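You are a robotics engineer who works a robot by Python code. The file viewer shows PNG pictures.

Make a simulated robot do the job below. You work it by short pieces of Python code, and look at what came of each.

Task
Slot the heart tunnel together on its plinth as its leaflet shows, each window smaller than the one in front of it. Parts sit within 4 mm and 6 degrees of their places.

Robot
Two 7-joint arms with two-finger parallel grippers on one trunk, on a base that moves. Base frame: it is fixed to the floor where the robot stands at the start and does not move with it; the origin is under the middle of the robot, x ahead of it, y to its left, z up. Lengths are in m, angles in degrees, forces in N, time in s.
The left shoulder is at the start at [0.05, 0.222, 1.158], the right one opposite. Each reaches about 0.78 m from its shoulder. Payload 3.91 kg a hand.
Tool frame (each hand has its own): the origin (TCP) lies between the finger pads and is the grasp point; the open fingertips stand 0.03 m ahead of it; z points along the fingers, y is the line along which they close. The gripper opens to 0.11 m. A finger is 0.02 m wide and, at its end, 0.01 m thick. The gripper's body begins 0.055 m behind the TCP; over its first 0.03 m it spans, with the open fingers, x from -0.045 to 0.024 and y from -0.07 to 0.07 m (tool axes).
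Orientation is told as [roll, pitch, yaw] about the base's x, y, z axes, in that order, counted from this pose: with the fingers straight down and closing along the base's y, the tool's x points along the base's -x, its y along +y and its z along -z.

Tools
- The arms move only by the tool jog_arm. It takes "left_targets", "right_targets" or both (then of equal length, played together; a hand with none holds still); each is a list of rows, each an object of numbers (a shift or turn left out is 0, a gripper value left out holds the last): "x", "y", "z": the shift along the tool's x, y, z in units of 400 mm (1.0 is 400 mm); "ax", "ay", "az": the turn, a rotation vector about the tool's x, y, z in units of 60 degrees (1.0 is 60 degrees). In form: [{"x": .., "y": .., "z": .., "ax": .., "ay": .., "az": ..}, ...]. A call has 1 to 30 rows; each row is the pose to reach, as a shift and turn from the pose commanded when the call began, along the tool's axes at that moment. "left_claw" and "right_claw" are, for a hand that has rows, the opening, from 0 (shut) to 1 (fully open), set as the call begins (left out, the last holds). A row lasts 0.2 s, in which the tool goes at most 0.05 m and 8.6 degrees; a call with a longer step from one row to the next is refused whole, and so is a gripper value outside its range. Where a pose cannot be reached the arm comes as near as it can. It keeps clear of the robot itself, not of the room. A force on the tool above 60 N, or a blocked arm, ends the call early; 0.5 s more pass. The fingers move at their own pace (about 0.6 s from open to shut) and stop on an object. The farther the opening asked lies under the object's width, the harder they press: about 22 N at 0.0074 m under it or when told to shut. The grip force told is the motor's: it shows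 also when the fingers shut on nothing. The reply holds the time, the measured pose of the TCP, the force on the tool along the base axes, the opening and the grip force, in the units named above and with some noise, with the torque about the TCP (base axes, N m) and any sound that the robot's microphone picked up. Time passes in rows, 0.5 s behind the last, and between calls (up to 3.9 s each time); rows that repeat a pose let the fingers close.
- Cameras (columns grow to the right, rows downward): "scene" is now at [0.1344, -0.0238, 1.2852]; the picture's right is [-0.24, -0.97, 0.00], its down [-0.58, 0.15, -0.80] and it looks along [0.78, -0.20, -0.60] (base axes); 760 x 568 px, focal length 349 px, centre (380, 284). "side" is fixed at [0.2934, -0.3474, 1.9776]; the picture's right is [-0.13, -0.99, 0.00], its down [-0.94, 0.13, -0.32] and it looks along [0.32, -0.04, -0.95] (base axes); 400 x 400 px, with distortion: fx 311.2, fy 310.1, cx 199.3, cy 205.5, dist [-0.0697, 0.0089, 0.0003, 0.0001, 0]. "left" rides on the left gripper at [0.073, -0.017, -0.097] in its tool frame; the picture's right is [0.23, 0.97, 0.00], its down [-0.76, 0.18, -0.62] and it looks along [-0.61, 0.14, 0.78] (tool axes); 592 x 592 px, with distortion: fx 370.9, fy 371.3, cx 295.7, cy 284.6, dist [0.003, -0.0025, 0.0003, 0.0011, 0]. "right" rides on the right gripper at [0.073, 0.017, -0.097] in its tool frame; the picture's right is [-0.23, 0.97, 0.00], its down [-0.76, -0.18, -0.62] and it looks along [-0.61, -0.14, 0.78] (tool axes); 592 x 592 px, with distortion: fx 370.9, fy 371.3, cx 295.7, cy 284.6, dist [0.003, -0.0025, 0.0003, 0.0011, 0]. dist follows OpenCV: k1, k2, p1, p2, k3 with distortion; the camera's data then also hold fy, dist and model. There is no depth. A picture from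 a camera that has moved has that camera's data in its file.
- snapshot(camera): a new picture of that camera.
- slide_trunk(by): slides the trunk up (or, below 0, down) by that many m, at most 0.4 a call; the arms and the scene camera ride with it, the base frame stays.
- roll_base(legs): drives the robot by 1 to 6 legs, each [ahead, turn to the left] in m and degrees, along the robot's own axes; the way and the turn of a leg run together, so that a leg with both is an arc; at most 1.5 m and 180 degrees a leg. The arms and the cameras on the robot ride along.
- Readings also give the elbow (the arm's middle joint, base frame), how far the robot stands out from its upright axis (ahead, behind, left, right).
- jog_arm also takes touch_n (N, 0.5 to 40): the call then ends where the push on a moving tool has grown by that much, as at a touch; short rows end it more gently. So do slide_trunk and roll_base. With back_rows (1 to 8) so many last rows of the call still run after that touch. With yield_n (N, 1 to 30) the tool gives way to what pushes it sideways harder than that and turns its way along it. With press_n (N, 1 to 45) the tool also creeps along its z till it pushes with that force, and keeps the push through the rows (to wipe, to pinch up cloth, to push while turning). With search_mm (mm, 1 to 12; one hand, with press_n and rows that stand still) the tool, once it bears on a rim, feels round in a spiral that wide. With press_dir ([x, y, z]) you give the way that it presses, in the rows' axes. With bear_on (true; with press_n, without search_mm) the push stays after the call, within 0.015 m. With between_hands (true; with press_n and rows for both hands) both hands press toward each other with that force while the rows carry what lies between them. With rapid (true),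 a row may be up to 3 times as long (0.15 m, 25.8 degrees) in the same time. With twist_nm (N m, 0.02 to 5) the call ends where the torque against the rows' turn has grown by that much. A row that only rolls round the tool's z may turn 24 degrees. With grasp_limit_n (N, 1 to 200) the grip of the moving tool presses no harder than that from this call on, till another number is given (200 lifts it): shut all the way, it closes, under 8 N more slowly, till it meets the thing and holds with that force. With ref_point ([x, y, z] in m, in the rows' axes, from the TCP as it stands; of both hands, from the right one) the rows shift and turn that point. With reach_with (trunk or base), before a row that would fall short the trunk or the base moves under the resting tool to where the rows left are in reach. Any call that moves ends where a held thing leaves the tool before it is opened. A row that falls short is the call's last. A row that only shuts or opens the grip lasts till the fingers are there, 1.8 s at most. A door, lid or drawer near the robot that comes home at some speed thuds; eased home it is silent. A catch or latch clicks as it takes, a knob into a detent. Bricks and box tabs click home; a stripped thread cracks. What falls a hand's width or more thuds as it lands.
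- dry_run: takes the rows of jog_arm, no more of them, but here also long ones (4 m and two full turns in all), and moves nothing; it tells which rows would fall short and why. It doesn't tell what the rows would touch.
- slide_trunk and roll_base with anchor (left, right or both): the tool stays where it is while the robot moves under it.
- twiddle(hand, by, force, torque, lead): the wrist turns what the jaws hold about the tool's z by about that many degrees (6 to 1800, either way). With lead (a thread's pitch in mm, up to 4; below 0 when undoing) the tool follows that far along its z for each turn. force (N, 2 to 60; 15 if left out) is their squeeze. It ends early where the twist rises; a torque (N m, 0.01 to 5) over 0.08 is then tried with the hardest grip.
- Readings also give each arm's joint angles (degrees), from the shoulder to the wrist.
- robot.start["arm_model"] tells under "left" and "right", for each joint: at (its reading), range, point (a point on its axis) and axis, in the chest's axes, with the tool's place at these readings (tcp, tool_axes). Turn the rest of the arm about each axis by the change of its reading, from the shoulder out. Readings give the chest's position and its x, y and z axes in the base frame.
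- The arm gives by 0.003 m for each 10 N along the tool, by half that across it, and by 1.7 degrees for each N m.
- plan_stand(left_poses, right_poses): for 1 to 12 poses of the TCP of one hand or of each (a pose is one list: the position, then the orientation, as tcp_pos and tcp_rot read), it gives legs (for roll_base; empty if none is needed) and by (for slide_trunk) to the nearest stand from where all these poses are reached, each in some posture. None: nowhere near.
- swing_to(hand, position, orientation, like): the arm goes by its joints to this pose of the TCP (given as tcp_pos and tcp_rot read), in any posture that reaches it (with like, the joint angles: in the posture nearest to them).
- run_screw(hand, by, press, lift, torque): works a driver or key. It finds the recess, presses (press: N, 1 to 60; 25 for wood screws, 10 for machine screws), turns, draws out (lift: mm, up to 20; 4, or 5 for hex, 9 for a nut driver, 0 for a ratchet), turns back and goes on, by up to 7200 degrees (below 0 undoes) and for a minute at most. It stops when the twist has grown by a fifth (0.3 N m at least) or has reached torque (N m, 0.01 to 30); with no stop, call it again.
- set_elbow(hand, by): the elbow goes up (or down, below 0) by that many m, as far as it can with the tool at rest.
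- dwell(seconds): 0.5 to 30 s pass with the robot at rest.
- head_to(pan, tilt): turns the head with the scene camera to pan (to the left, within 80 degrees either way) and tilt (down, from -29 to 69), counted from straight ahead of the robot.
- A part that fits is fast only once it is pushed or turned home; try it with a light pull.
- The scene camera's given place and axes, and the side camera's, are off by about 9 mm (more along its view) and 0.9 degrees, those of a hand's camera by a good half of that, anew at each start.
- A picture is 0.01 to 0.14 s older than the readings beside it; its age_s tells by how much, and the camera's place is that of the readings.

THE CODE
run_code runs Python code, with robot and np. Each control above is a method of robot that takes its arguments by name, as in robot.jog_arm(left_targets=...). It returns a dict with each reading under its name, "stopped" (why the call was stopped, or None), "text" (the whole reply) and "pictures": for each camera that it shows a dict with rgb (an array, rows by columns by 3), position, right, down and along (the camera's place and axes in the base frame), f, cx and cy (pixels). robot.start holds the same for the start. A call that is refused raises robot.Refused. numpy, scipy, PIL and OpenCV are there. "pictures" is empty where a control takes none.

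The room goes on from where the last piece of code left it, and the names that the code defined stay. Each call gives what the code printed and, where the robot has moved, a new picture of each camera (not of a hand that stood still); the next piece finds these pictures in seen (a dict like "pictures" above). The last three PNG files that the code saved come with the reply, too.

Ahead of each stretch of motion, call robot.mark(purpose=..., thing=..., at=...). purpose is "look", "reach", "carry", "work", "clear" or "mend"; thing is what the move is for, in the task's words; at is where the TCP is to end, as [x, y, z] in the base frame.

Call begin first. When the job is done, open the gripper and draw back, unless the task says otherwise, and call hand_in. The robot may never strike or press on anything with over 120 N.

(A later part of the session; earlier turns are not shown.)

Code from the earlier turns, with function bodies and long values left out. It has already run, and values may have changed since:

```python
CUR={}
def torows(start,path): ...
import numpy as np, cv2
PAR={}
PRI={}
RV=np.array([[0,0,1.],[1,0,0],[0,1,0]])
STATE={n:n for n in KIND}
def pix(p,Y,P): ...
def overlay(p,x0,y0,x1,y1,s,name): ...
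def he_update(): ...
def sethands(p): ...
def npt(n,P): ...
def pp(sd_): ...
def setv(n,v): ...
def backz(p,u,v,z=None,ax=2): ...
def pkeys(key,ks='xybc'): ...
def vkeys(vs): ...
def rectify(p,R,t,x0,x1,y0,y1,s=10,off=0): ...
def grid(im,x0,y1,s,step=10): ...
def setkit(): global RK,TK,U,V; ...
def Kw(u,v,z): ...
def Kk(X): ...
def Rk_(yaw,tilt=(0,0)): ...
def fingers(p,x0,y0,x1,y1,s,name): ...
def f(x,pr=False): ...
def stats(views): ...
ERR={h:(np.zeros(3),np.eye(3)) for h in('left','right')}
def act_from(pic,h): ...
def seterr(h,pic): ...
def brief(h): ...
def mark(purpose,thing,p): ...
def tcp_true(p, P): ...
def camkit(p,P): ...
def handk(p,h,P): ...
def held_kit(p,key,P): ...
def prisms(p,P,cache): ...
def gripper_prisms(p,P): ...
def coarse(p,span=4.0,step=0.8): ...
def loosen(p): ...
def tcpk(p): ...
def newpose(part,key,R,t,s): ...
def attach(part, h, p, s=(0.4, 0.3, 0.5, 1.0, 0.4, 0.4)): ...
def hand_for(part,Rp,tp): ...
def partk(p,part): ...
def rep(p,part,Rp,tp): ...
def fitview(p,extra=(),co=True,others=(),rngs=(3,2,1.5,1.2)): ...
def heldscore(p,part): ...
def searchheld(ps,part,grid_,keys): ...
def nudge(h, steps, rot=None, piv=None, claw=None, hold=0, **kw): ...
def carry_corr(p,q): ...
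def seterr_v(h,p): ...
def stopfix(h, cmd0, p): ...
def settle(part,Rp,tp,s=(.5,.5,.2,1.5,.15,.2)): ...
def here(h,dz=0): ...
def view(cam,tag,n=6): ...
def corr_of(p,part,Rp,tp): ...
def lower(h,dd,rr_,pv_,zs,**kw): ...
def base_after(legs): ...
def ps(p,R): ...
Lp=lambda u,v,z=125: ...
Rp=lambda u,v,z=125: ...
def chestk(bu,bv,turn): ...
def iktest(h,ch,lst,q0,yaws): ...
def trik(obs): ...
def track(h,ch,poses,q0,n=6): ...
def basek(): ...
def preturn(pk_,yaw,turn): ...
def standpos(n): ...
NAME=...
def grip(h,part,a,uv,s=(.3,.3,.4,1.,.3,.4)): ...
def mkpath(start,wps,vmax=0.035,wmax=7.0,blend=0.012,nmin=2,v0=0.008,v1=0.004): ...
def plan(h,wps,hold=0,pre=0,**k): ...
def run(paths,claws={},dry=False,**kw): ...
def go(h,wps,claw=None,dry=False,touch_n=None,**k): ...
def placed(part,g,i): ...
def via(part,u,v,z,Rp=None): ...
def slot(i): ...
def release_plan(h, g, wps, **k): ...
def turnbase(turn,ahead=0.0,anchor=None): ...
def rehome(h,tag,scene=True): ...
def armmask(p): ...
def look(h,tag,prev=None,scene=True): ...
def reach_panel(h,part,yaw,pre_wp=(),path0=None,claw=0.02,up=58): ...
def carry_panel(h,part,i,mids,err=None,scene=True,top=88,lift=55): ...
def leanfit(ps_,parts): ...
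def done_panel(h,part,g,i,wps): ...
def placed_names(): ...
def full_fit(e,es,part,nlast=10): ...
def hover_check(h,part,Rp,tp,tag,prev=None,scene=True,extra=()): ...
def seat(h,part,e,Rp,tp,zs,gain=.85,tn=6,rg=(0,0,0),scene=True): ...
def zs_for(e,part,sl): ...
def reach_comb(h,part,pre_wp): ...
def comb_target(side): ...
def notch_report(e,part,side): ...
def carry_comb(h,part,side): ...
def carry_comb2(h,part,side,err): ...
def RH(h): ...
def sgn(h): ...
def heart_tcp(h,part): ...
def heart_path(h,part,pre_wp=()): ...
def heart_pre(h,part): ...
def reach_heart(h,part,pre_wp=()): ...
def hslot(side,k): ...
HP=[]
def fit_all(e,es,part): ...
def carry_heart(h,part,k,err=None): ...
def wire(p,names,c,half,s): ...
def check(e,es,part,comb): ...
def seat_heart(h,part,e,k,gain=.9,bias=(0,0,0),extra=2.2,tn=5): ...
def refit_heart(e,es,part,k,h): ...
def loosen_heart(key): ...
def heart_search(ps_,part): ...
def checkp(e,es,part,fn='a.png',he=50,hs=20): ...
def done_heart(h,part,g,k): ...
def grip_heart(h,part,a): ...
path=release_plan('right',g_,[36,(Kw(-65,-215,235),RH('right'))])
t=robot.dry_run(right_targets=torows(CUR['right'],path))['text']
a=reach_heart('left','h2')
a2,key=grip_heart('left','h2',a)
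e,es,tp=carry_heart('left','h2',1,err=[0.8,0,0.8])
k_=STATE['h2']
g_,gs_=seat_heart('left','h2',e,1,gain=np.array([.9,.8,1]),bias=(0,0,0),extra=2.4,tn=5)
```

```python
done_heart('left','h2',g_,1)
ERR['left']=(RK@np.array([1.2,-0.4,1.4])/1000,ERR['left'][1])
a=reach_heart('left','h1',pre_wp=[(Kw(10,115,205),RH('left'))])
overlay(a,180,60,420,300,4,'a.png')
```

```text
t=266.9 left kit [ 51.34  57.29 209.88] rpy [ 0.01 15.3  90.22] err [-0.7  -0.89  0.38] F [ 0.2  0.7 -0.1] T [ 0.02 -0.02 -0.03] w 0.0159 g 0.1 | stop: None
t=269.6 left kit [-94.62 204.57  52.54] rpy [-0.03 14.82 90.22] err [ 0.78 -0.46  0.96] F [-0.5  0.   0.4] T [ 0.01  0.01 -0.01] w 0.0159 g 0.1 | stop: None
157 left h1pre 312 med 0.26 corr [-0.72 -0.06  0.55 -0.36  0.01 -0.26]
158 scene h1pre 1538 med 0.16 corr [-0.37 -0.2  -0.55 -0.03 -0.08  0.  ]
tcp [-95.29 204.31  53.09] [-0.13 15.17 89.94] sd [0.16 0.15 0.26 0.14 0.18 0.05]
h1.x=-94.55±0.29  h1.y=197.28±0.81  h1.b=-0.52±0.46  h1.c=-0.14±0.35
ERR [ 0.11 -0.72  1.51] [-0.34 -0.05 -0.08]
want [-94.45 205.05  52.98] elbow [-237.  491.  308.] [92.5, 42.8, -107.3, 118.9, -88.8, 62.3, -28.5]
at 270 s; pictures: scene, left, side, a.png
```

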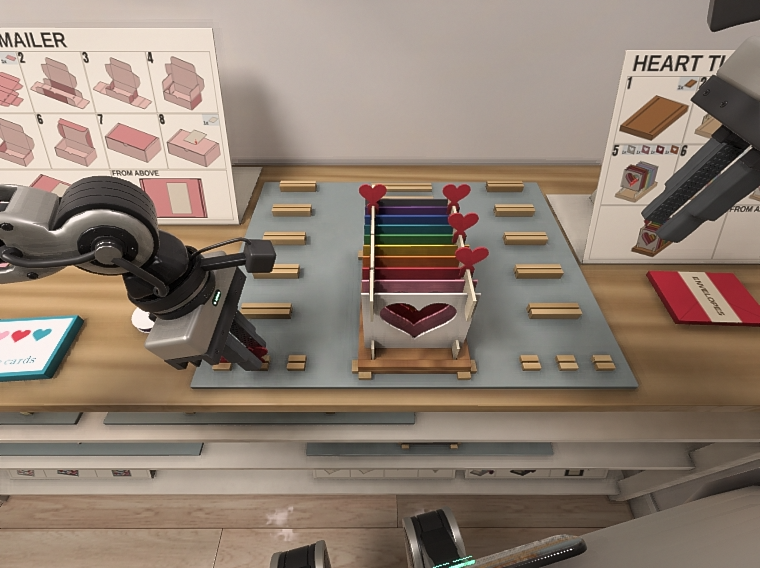

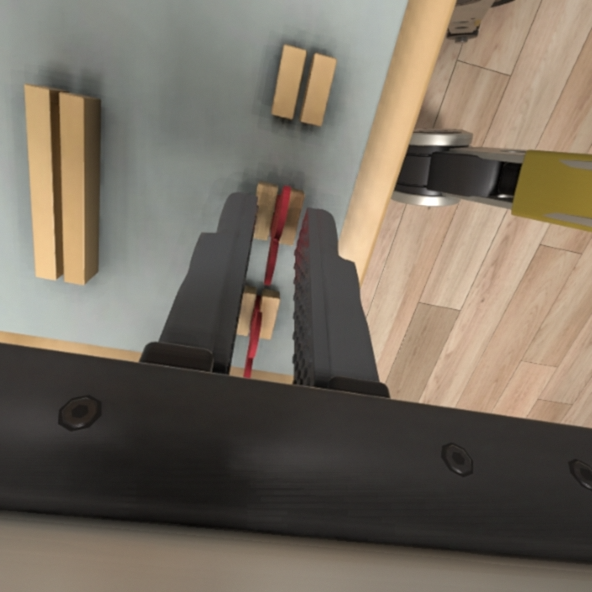

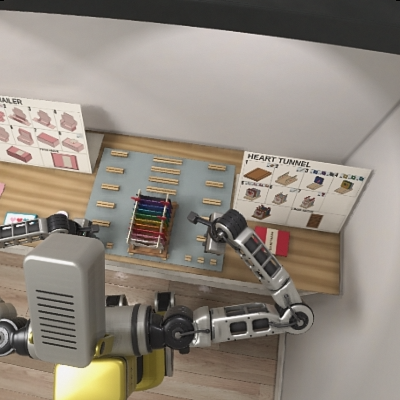

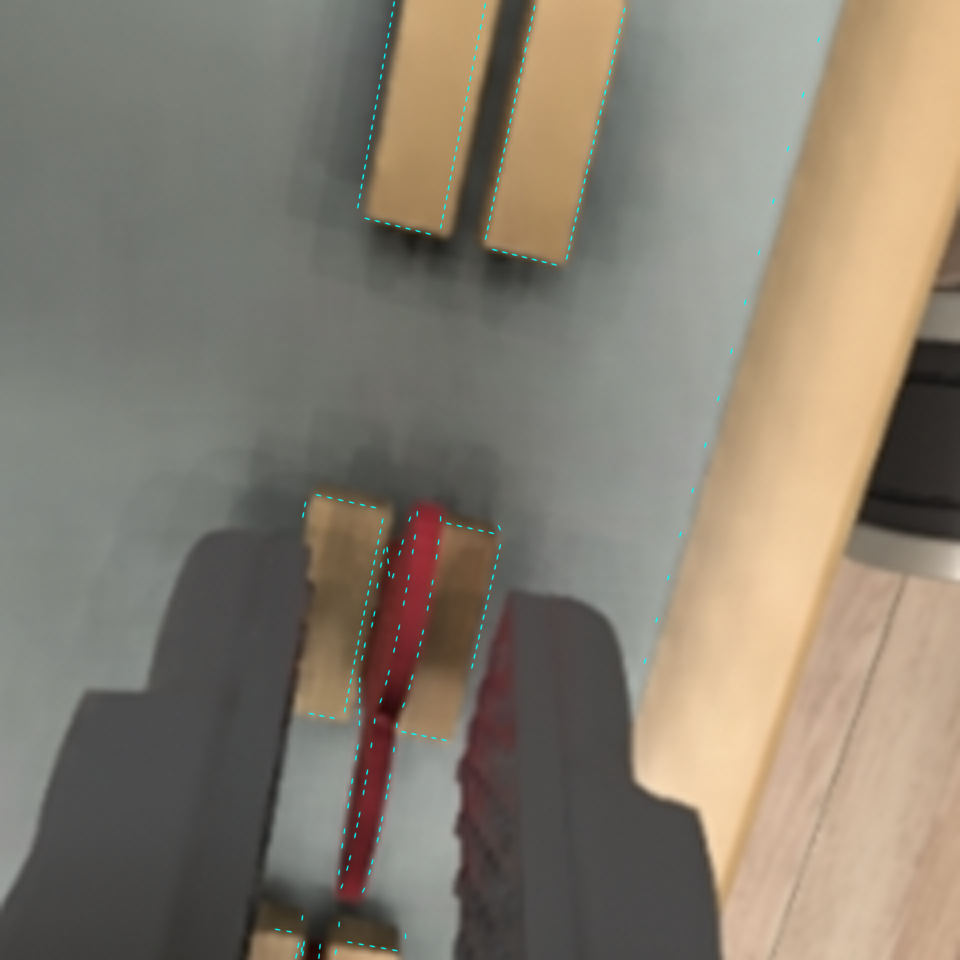

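```python
a2,key=grip_heart('left','h1',a)
e,es,tp=carry_heart('left','h1',0,err=[1.6,0,1.6]);refit_heart(e,es,'h1',0,'left')
```

```text
centre by [0.44 0.   0.  ]
t=270.6 left kit [-92.88 203.94  51.43] rpy [ 0.03 14.86 89.85] err [ 2.08 -1.1  -0.15] F [-0.8  0.2 -0.7] T [-0.    0.05 -0.02] w 0.0008 g 22.0 | stop: None
159 left h1grip 222 med 0.19 corr [-1.06  0.9   1.61 -0.37  0.02 -0.27]
tcp [-94.16 204.5   53.04] [-0.06 15.21 89.56] sd [0.18 0.14 0.26 0.14 0.19 0.05]
159 left h1grip 234 med 0.20 corr [-1.06  0.9   1.62 -0.37  0.02 -0.27]
tcp [-94.16 204.49  53.04] [-0.06 15.21 89.56] sd [0.18 0.14 0.26 0.14 0.19 0.05]
h1_159@left.x=-6.93±0.49  h1_159@left.y=0.02±0.18  h1_159@left.z=53.06±0.50  h1_159@left.a=0.06±0.33  h1_159@left.b=-0.01±0.69  h1_159@left.c=0.04±0.44
ERR [ 0.8  -0.54  1.47] [-0.38  0.02 -0.47]
14 every row is in reach
t=273.7 left kit [ -0.07  59.37 196.53] rpy [-0.08 14.69 90.24] err [2.   1.27 1.11] F [ 0.5 -0.6 -0.6] T [ 0.    0.02 -0.02] w 0.0008 g 21.9 | stop: None
160 left h1hov 1897 med 0.18 corr [-1.2  -1.39 -0.71  0.08 -0.06  0.07]
161 scene h1hov 1640 med 0.16 corr [-0.09 -0.18 -0.09 -0.01 -0.04  0.  ]
tcp [ -0.82  57.7  195.82] [-0.11 14.6  90.3 ]
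h1_159@left.x=-6.92±0.38  h1_159@left.y=0.02±0.18  h1_159@left.z=53.02±0.46  h1_159@left.a=0.08±0.33  h1_159@left.b=-0.02±0.64  h1_159@left.c=0.05±0.44
leans [0.09, 0.19, -0.04, -0.08, -0.22, -0.07, 0.01, -0.03, 0.03, 0.07]
c3_114 [  0.17  51.18 104.1    0.28   0.02  -0.02] sd [0.22 0.16 0.24]
c4_120 [  0.29 -50.55 104.09   0.04   0.     0.01] sd [0.38 0.29 0.28]
h3_132 [ 54.72 -50.11 126.16   0.47   0.13   0.05] sd [0.88 0.84 0.39]
h4_143 [ -0.31 -50.39 126.13  -0.67   0.37   0.15] sd [0.87 0.87 0.39]
h5_150 [-53.91 -50.57 126.2   -0.22   0.02  -0.35] sd [0.75 0.82 0.39]
h2_157 [ 53.93  51.01 126.21  -0.04   0.38   0.08] sd [0.35 0.37 0.38]
ERR [ 1.25 -0.41  0.4 ] [ 0.25 -0.16 -0.17]
slot [  0.18  51.   126.22]
h1 h1hov origin-target [-0.88  0.03 16.54] rot [ 0.64 -0.2   0.3 ]
from -6.92 53.02 best [[935.52, -6.32, 52.42], [932.77, -6.32, 53.22], [932.38, -6.32, 53.02], [931.29, -6.32, 52.22]]
160 left h1hov 1898 med 0.18 corr [-1.2  -1.39 -0.71  0.08 -0.06  0.07]
161 scene h1hov 1636 med 0.16 corr [-0.1  -0.19 -0.09 -0.01 -0.04  0.  ]
tcp [ -0.82  57.7  195.82] [-0.11 14.6  90.3 ]
h1_159@left.x=-6.37±0.40  h1_159@left.y=0.01±0.18  h1_159@left.z=52.35±0.45  h1_159@left.a=0.04±0.33  h1_159@left.b=0.01±0.64  h1_159@left.c=0.03±0.44
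leans [0.09, 0.19, -0.03, -0.08, -0.22, -0.07, 0.01, -0.03, 0.03, 0.07]
c3_114 [  0.18  51.18 104.1    0.28   0.02  -0.02] sd [0.22 0.16 0.24]
c4_120 [  0.28 -50.56 104.09   0.05   0.     0.01] sd [0.38 0.29 0.28]
h3_132 [ 54.72 -50.11 126.16   0.49   0.13   0.05] sd [0.88 0.84 0.39]
h4_143 [ -0.31 -50.39 126.13  -0.65   0.36   0.15] sd [0.87 0.87 0.39]
h5_150 [-53.91 -50.57 126.19  -0.2    0.02  -0.35] sd [0.75 0.82 0.39]
h2_157 [ 53.93  51.01 126.21  -0.04   0.39   0.08] sd [0.35 0.37 0.38]
h1 h1hov origin-target [-0.87 -0.33 17.33] rot [ 0.61 -0.16  0.31]
at 274 s; pictures: scene, left, side, a.png
```

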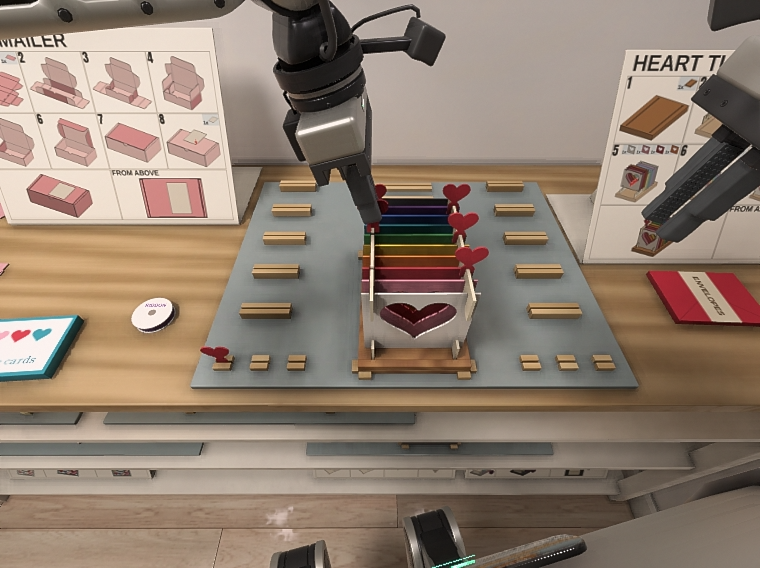

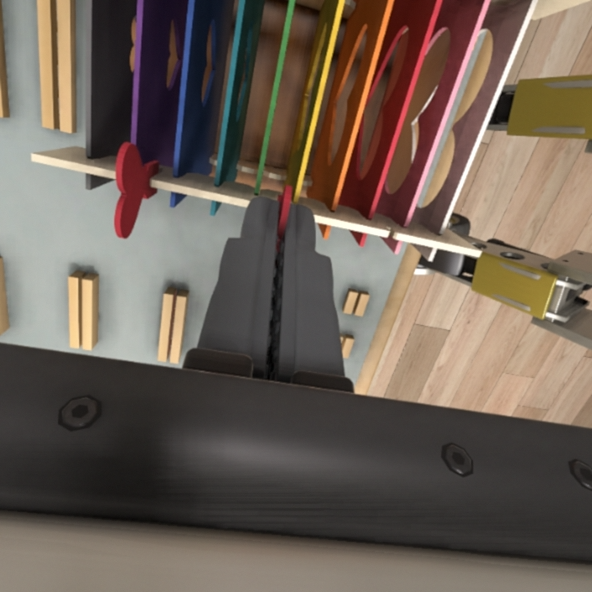

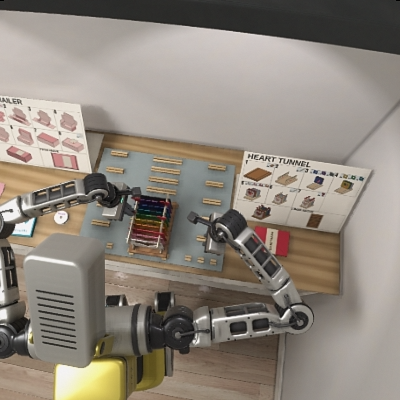

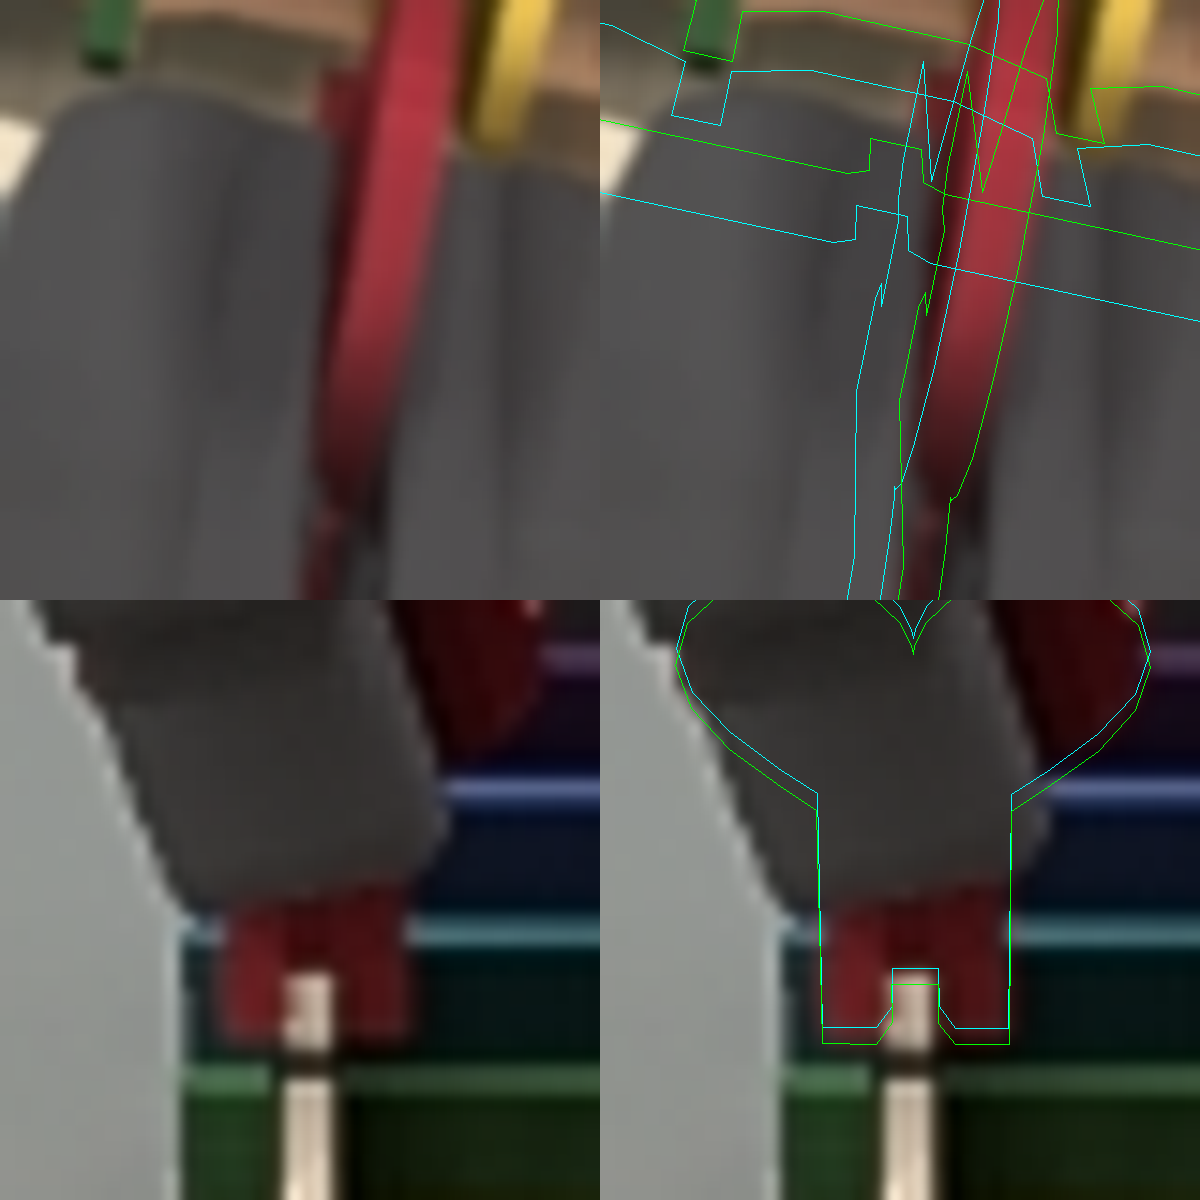

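```python
g_,gs_=seat_heart('left','h1',e,0,gain=np.array([1,1,1]),bias=(0.15,0,0),extra=2.6,tn=5)
```

```text
t=276.6 left kit [  1.21  58.31 179.25] rpy [-0.15 14.76 90.31] err [ 1.25 -0.41  0.4 ] F [-0.1 -0.1  0.1] T [-0.    0.01  0.04] w 0.0008 g 22.1 | stop: stopped in row 10 (left hand): the force on the tool changed by as much as was asked; the commanded pose now lies on the row's line, as far along as the tool got
    ["stopped in row 10 (left hand): the force on the tool changed by as much as was asked; the commanded pose now lies on the row's line, as far along as the tool got"]
162 left h1in 2028 med 0.17 corr [-0.54  0.05 -1.67  0.09 -0.03  0.06]
163 scene h1in 1605 med 0.17 corr [-0.11 -0.14 -0.18 -0.02 -0.04 -0.  ]
tcp [  0.68  58.2  177.57] [-0.16 14.67 90.37]
h1_159@left.x=-6.28±0.44  h1_159@left.y=0.00±0.18  h1_159@left.z=52.41±0.47  h1_159@left.a=0.04±0.33  h1_159@left.b=-0.03±0.64  h1_159@left.c=0.02±0.44
leans [0.48, 0.58, 0.51, 0.31, 0.14, 0.31, 0.42, 0.38, 0.44, 0.52]
c3_114 [  0.75  51.23 104.03   0.64   0.03   0.07] sd [0.22 0.17 0.24]
c4_120 [  0.88 -50.6  104.09  -0.12   0.     0.02] sd [0.48 0.31 0.29]
h3_132 [ 54.82 -50.19 126.18   0.2    0.65   0.02] sd [0.88 0.85 0.39]
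h4_143 [ -0.14 -50.37 126.16  -0.52   1.21   0.17] sd [0.86 0.75 0.39]
h5_150 [-53.72 -50.63 126.22  -0.27   0.83   0.14] sd [0.84 0.8  0.39]
h2_157 [ 54.36  50.85 126.27   0.27   0.5    0.09] sd [0.36 0.34 0.37]
h1 h1in origin-target [ 0.11  0.18 -0.86] rot [ 0.57 -0.2   0.4 ]
at 277 s; pictures: scene, left, side, a.png
```

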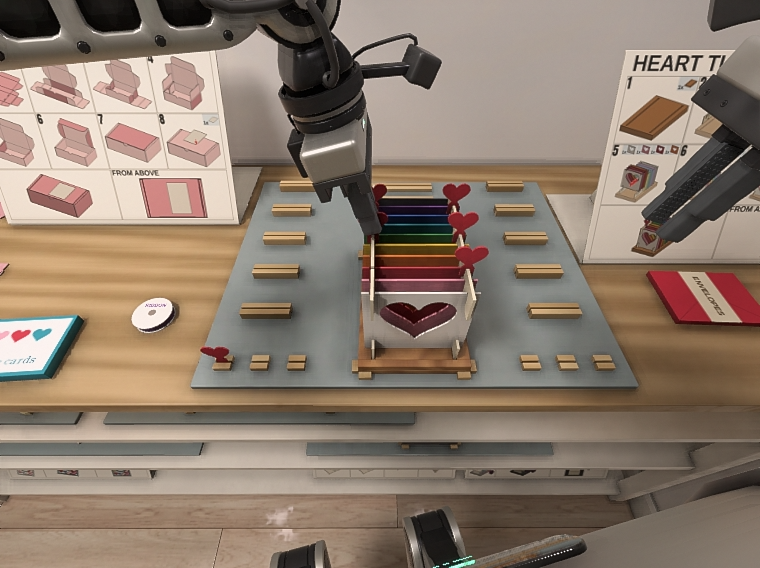

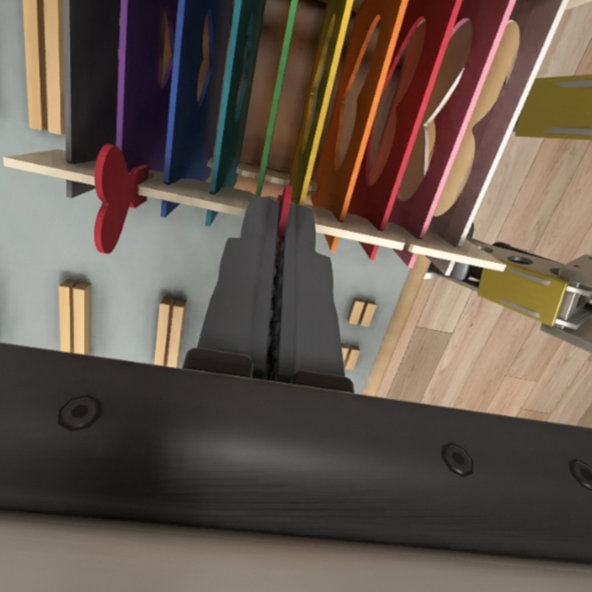

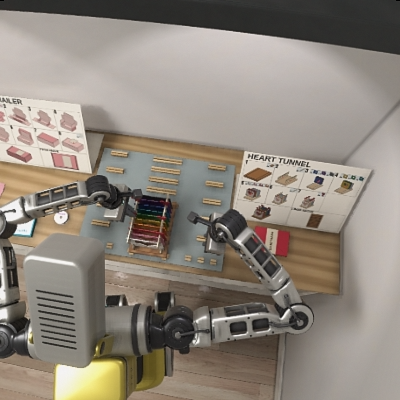

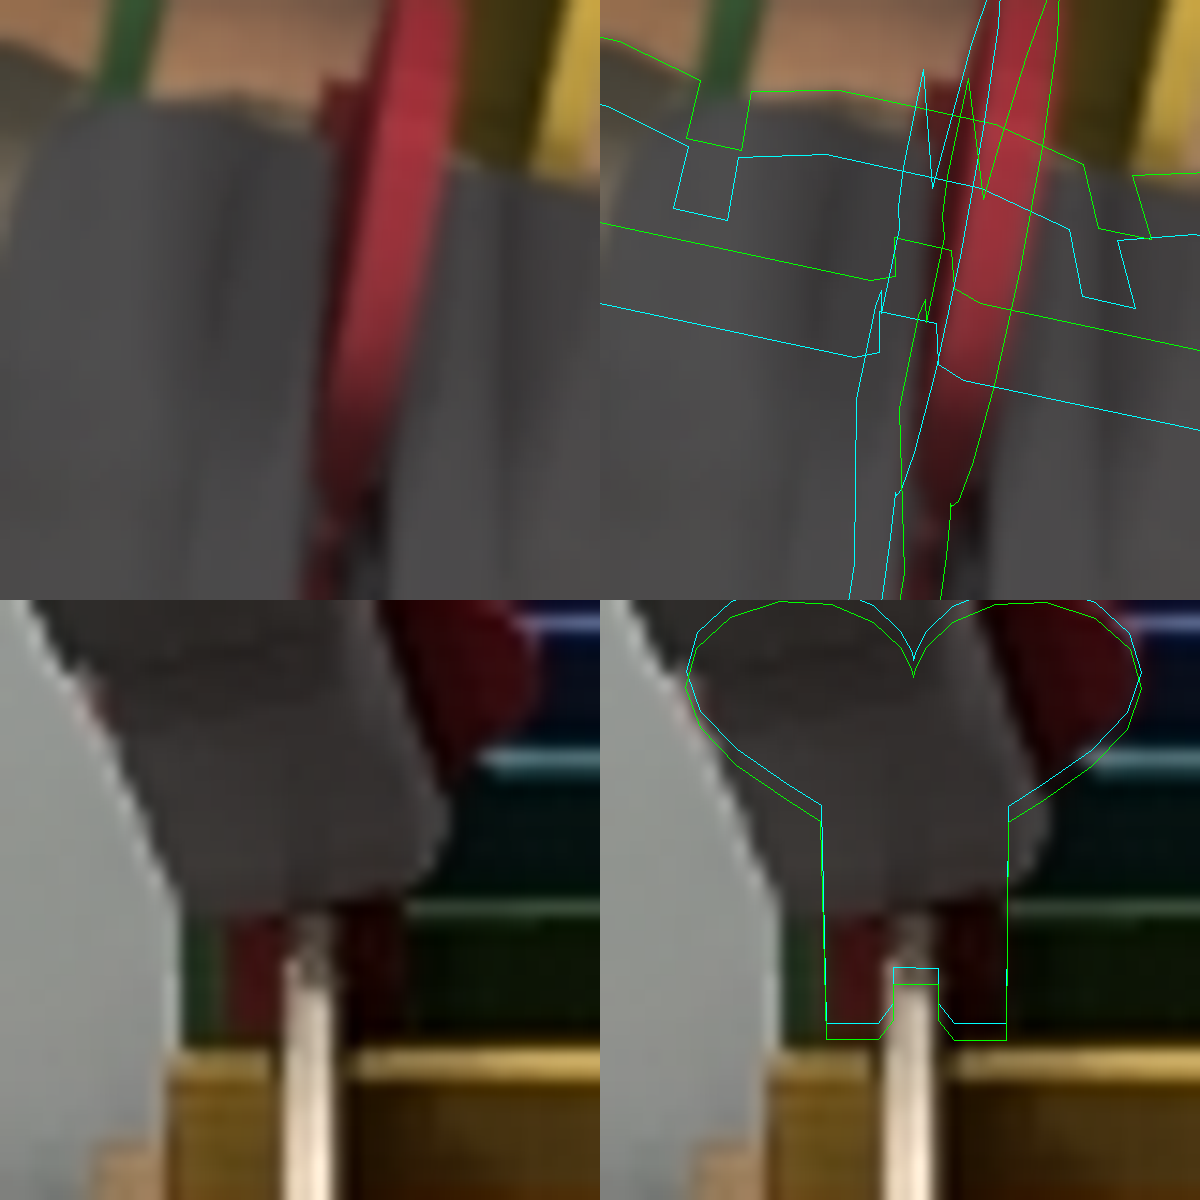

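```python
done_heart('left','h1',g_,0)
ERR['left']=(RK@np.array([0.3,-0.6,1.0])/1000,ERR['left'][1])
a=reach_heart('left','h0',pre_wp=[(Kw(-25,120,203),RH('left'))])
overlay(a,180,60,420,300,4,'a.png')
```

```text
t=278.3 left kit [  0.15  60.83 207.2 ] rpy [-0.13 14.71 90.29] err [ 1.17  2.38 -0.08] F [ 0.5  0.  -0.2] T [-0.04 -0.01  0.  ] w 0.0159 g 0.1 | stop: None
t=281.2 left kit [-92.95 252.31  51.68] rpy [ 0.29 15.28 90.06] err [ 1.55  0.08 -0.3 ] F [ 0.1  0.  -0.3] T [-0.02  0.   -0.01] w 0.0159 g 0.0 | stop: None
164 left h0pre 248 med 0.15 corr [-0.94  0.71  0.3  -0.14  0.05  0.  ]
165 scene h0pre 1680 med 0.20 corr [ 0.23 -0.25  0.36 -0.   -0.01 -0.  ]
tcp [-94.05 252.72  51.97] [ 0.3  15.43 90.06] sd [0.17 0.15 0.21 0.15 0.19 0.07]
h0.x=-95.07±0.22  h0.y=243.83±0.63  h0.b=-0.22±0.37  h0.c=0.06±0.33
ERR [ 0.45  0.49 -0.01] [-0.18  0.13 -0.18]
want [-94.97 251.6   52.98] elbow [-272.  518.  303.] [90.8, 51.2, -105.6, 117.3, -86.4, 64.5, -39.2]
at 281 s; pictures: scene, left, side, a.png
```

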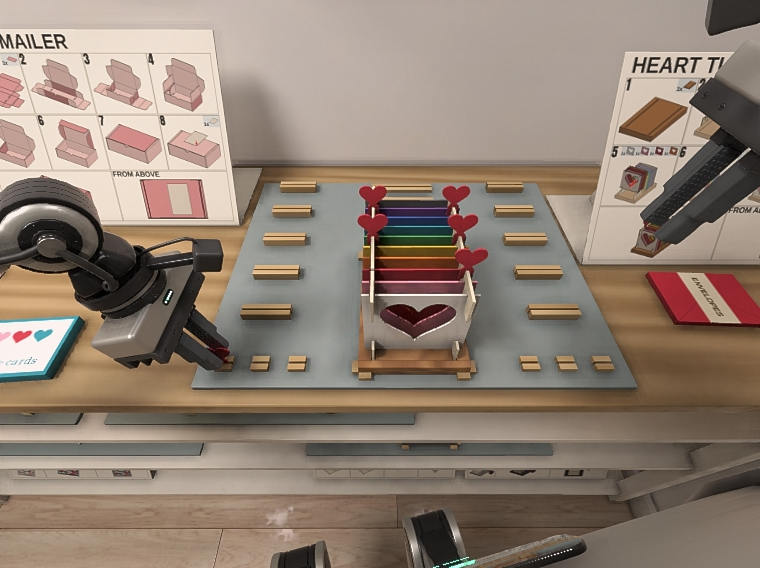

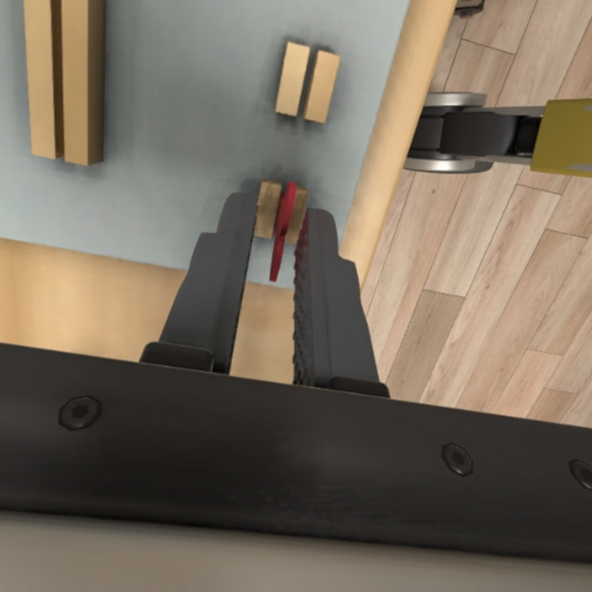

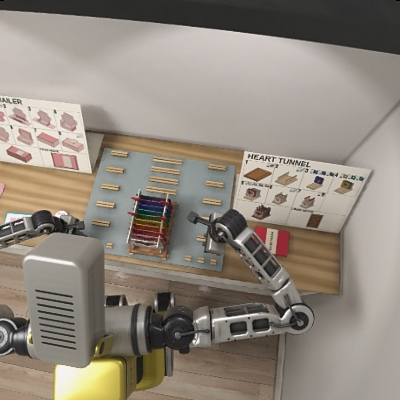

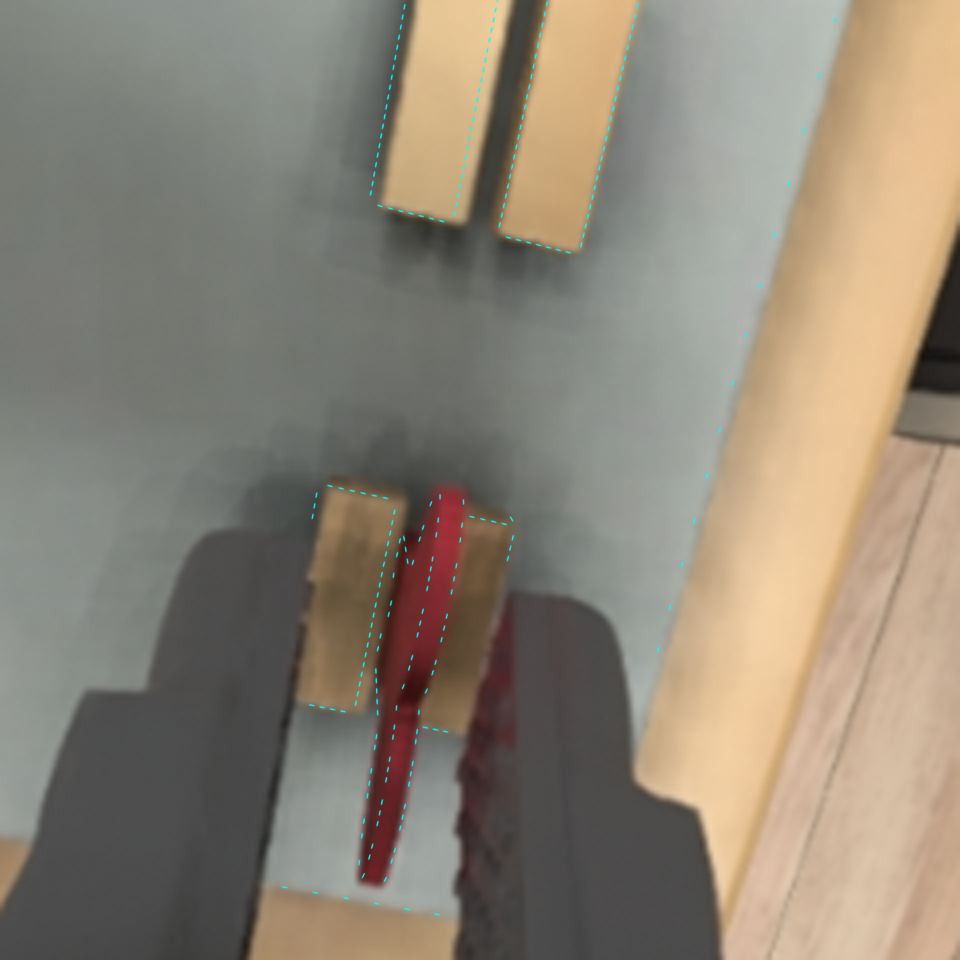

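```python
a2,key=grip_heart('left','h0',a)
e,es,tp=carry_heart('left','h0',-1,err=[1.2,-0.2,0.6]);refit_heart(e,es,'h0',-1,'left')
```

```text
centre by [-1.15  0.    0.  ]
t=281.9 left kit [-94.31 253.13  52.08] rpy [ 0.25 15.39 89.9 ] err [1.34 0.9  0.1 ] F [-0.3  0.1 -0.3] T [-0.02 -0.02  0.05] w 0.0009 g 22.5 | stop: None
166 left h0grip 191 med 0.23 corr [-0.34 -0.1   1.19 -0.36  0.03 -0.16]
tcp [-94.6  252.94  53.27] [ 0.17 15.74 89.72] sd [0.21 0.16 0.28 0.17 0.21 0.07]
166 left h0grip 210 med 0.18 corr [ 0.34 -0.54  0.14 -0.07  0.13  0.1 ]
tcp [-93.83 252.71  52.22] [ 0.35 15.49 90.03] sd [0.17 0.15 0.21 0.15 0.16 0.07]
h0_166@left.x=-5.66±0.49  h0_166@left.y=0.01±0.18  h0_166@left.z=53.74±0.50  h0_166@left.a=0.03±0.33  h0_166@left.b=-0.02±0.69  h0_166@left.c=0.03±0.44
ERR [1.82 0.48 0.24] [-0.24  0.18 -0.23]
15 every row is in reach
t=285.4 left kit [-53.53  60.73 195.5 ] rpy [-0.12 15.74 89.97] err [ 0.89  0.63 -1.16] F [-0.6 -0.2  0.8] T [-0.    0.07  0.02] w 0.0009 g 22.0 | stop: None
167 left h0hov 1475 med 0.16 corr [ 0.09 -1.36 -0.09  0.1  -0.09 -0.01]
168 scene h0hov 1515 med 0.15 corr [ 0.03 -0.12 -0.03 -0.02 -0.03 -0.  ]
tcp [-53.05  59.46 195.42] [-0.18 15.62 89.95]
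h0_166@left.x=-5.67±0.41  h0_166@left.y=0.01±0.17  h0_166@left.z=53.68±0.46  h0_166@left.a=0.08±0.33  h0_166@left.b=-0.01±0.66  h0_166@left.c=0.06±0.44
leans [-0.32, -0.28, -0.01, -0.31, -0.27, -0.05, 0.0, -0.03, 0.03, 0.09]
c3_114 [  0.15  51.03 104.06   0.29  -0.01   0.04] sd [0.26 0.18 0.28]
c4_120 [  0.18 -50.56 104.1   -0.03   0.    -0.  ] sd [0.91 0.36 0.3 ]
h3_132 [ 54.69 -50.11 126.15   0.45   0.01  -0.  ] sd [0.88 0.85 0.39]
h4_143 [ -0.32 -50.42 126.13  -0.61   0.49   0.2 ] sd [0.87 0.85 0.39]
h5_150 [-53.91 -50.45 126.19  -0.12   0.07  -0.22] sd [0.84 0.8  0.39]
h2_157 [ 53.65  50.89 126.16  -0.47   0.62  -0.25] sd [0.41 0.36 0.38]
h1_164 [  0.04  50.8  126.13   0.07   0.16   0.36] sd [0.32 0.37 0.38]
ERR [ 1.36 -0.65 -1.24] [-0.11 -0.03 -0.25]
slot [-53.88  50.81 126.18]
h0 h0hov origin-target [ 0.98 -0.35 16.02] rot [ 0.13 -0.27 -0.04]
from -5.67 53.68 best [[952.94, -5.67, 52.88], [951.17, -5.67, 53.08], [951.04, -5.87, 52.88], [947.44, -5.67, 53.68]]
167 left h0hov 1475 med 0.16 corr [ 0.09 -1.36 -0.08  0.1  -0.08 -0.01]
168 scene h0hov 1515 med 0.15 corr [ 0.03 -0.12 -0.04 -0.02 -0.03 -0.  ]
tcp [-53.05  59.46 195.42] [-0.18 15.62 89.95]
h0_166@left.x=-5.67±0.42  h0_166@left.y=0.00±0.17  h0_166@left.z=52.80±0.45  h0_166@left.a=0.06±0.33  h0_166@left.b=0.00±0.65  h0_166@left.c=0.05±0.44
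leans [-0.32, -0.29, -0.01, -0.31, -0.27, -0.05, 0.0, -0.02, 0.04, 0.09]
c3_114 [  0.16  51.03 104.06   0.29  -0.01   0.04] sd [0.26 0.18 0.28]
c4_120 [  0.17 -50.56 104.1   -0.02   0.    -0.  ] sd [0.91 0.36 0.3 ]
h3_132 [ 54.69 -50.12 126.15   0.45   0.    -0.  ] sd [0.88 0.85 0.39]
h4_143 [ -0.32 -50.42 126.13  -0.61   0.48   0.2 ] sd [0.87 0.85 0.39]
h5_150 [-53.91 -50.45 126.19  -0.18  -0.09  -0.2 ] sd [0.84 0.8  0.39]
h2_157 [ 53.65  50.89 126.16  -0.48   0.61  -0.24] sd [0.41 0.36 0.38]
h1_164 [  0.04  50.8  126.13   0.07   0.16   0.36] sd [0.32 0.37 0.38]
h0 h0hov origin-target [ 0.99 -0.12 16.87] rot [ 0.12 -0.24 -0.04]
at 285 s; pictures: scene, left, side, a.png
```

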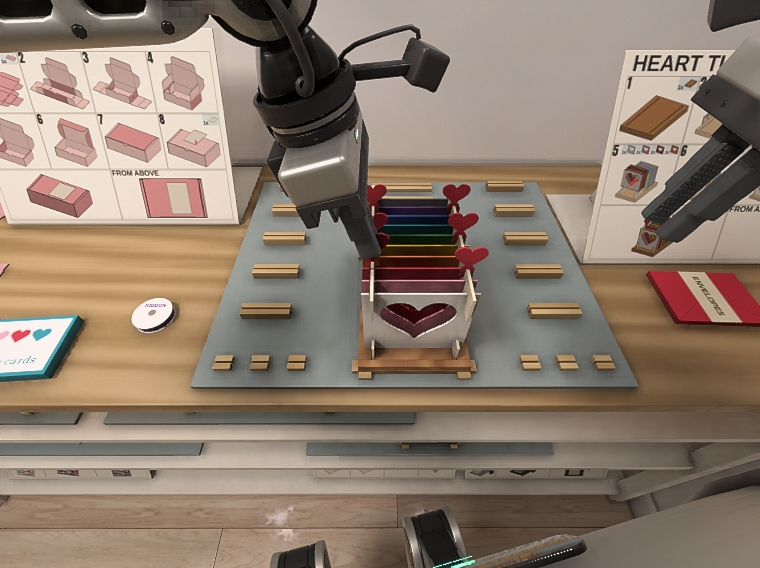

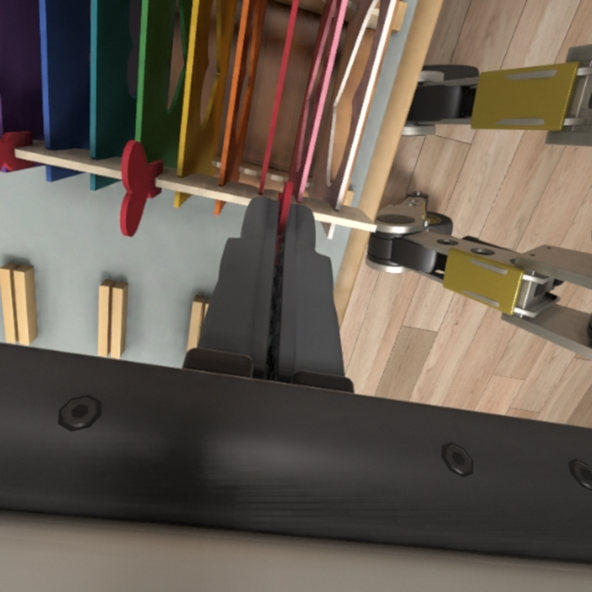

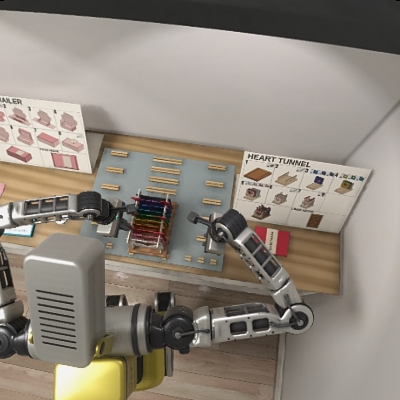

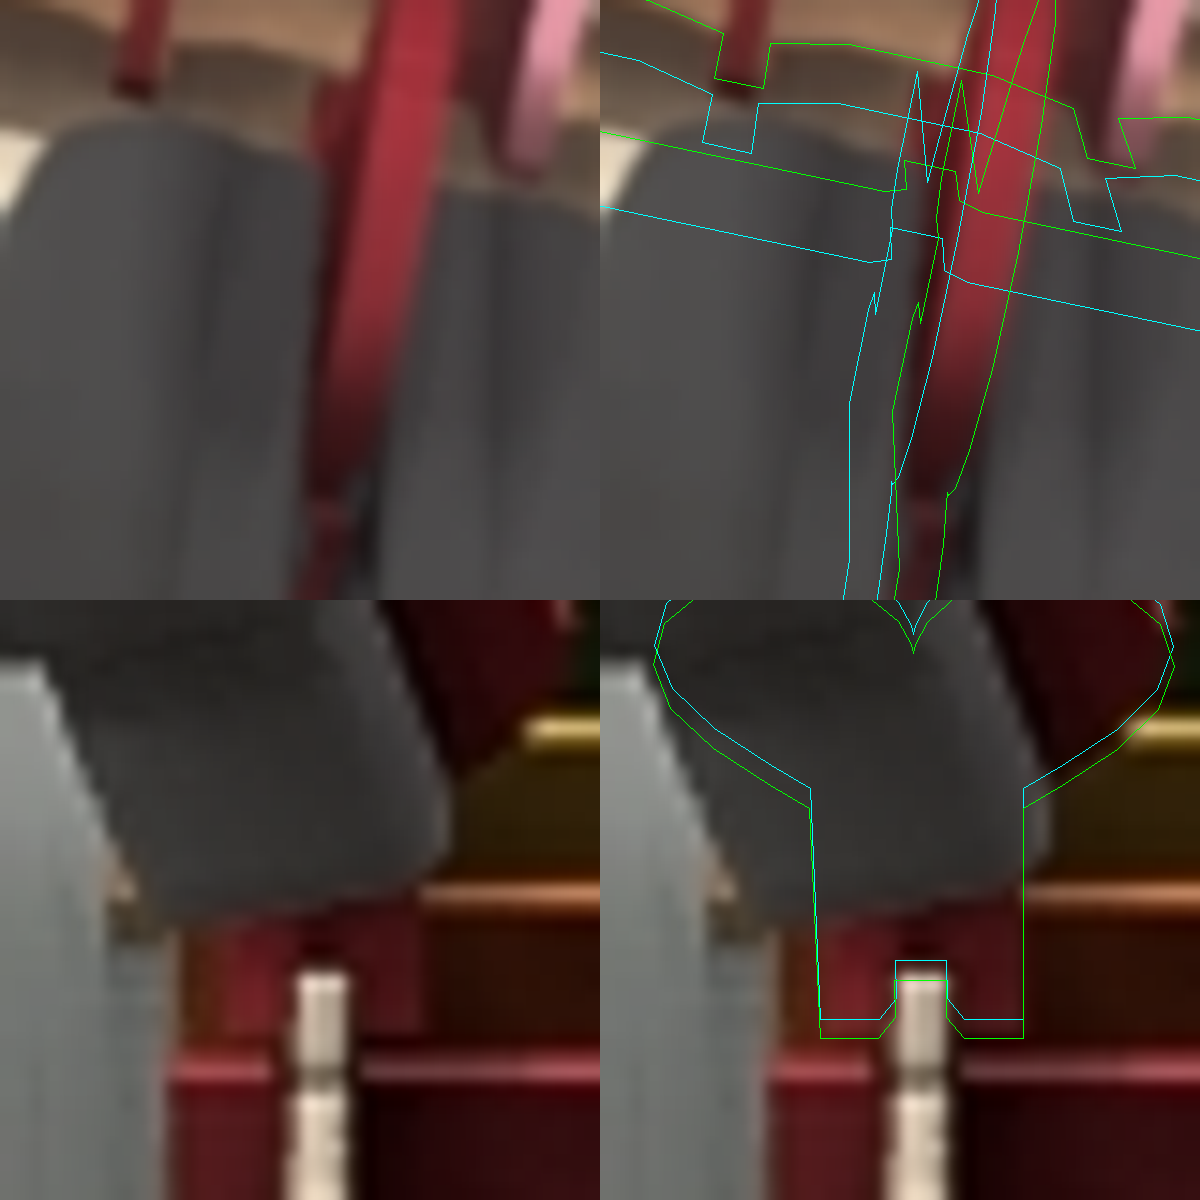

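```python
g_,gs_=seat_heart('left','h0',e,-1,gain=np.array([.7,1,1]),bias=(0,0,0),extra=2.8,tn=5)
```

```text
t=287.7 left kit [-54.07  59.95 177.64] rpy [-0.16 15.68 89.91] err [ 1.04 -0.27  0.65] F [-0.3 -0.5  1.5] T [-0.02  0.01 -0.01] w 0.0009 g 22.4 | stop: None
169 left h0in 1449 med 0.16 corr [ 0.19 -0.04 -0.12  0.07 -0.04  0.03]
170 scene h0in 1423 med 0.18 corr [-0.08 -0.12 -0.08 -0.02 -0.04 -0.  ]
tcp [-53.88  59.97 177.52] [-0.19 15.6  89.93]
h0_166@left.x=-5.66±0.44  h0_166@left.y=-0.01±0.17  h0_166@left.z=52.85±0.47  h0_166@left.a=0.05±0.33  h0_166@left.b=-0.00±0.64  h0_166@left.c=0.03±0.44
leans [0.23, -0.21, 0.05, -0.32, -0.2, -0.09, 0.08, 0.04, 0.14, 0.22]
c3_114 [  0.3   50.96 104.09   0.4   -0.01   0.03] sd [0.26 0.19 0.27]
c4_120 [  0.26 -50.55 104.1   -0.04   0.01  -0.  ] sd [0.91 0.37 0.3 ]
h3_132 [ 54.75 -50.08 126.16   0.51   0.27  -0.06] sd [0.88 0.84 0.39]
h4_143 [ -0.3  -50.45 126.13  -0.63   0.59   0.28] sd [0.87 0.84 0.39]
h5_150 [-53.88 -50.5  126.19  -0.28   0.02  -0.1 ] sd [0.84 0.82 0.39]
h2_157 [ 53.51  50.93 126.16  -0.81   0.32   0.1 ] sd [0.95 0.85 0.39]
h1_164 [  0.21  50.77 126.18   0.23   0.09   0.38] sd [0.31 0.32 0.37]
h0 h0in origin-target [ 0.02  0.52 -1.1 ] rot [ 0.14 -0.24 -0.04]
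at 288 s; pictures: scene, left, side, a.png
```

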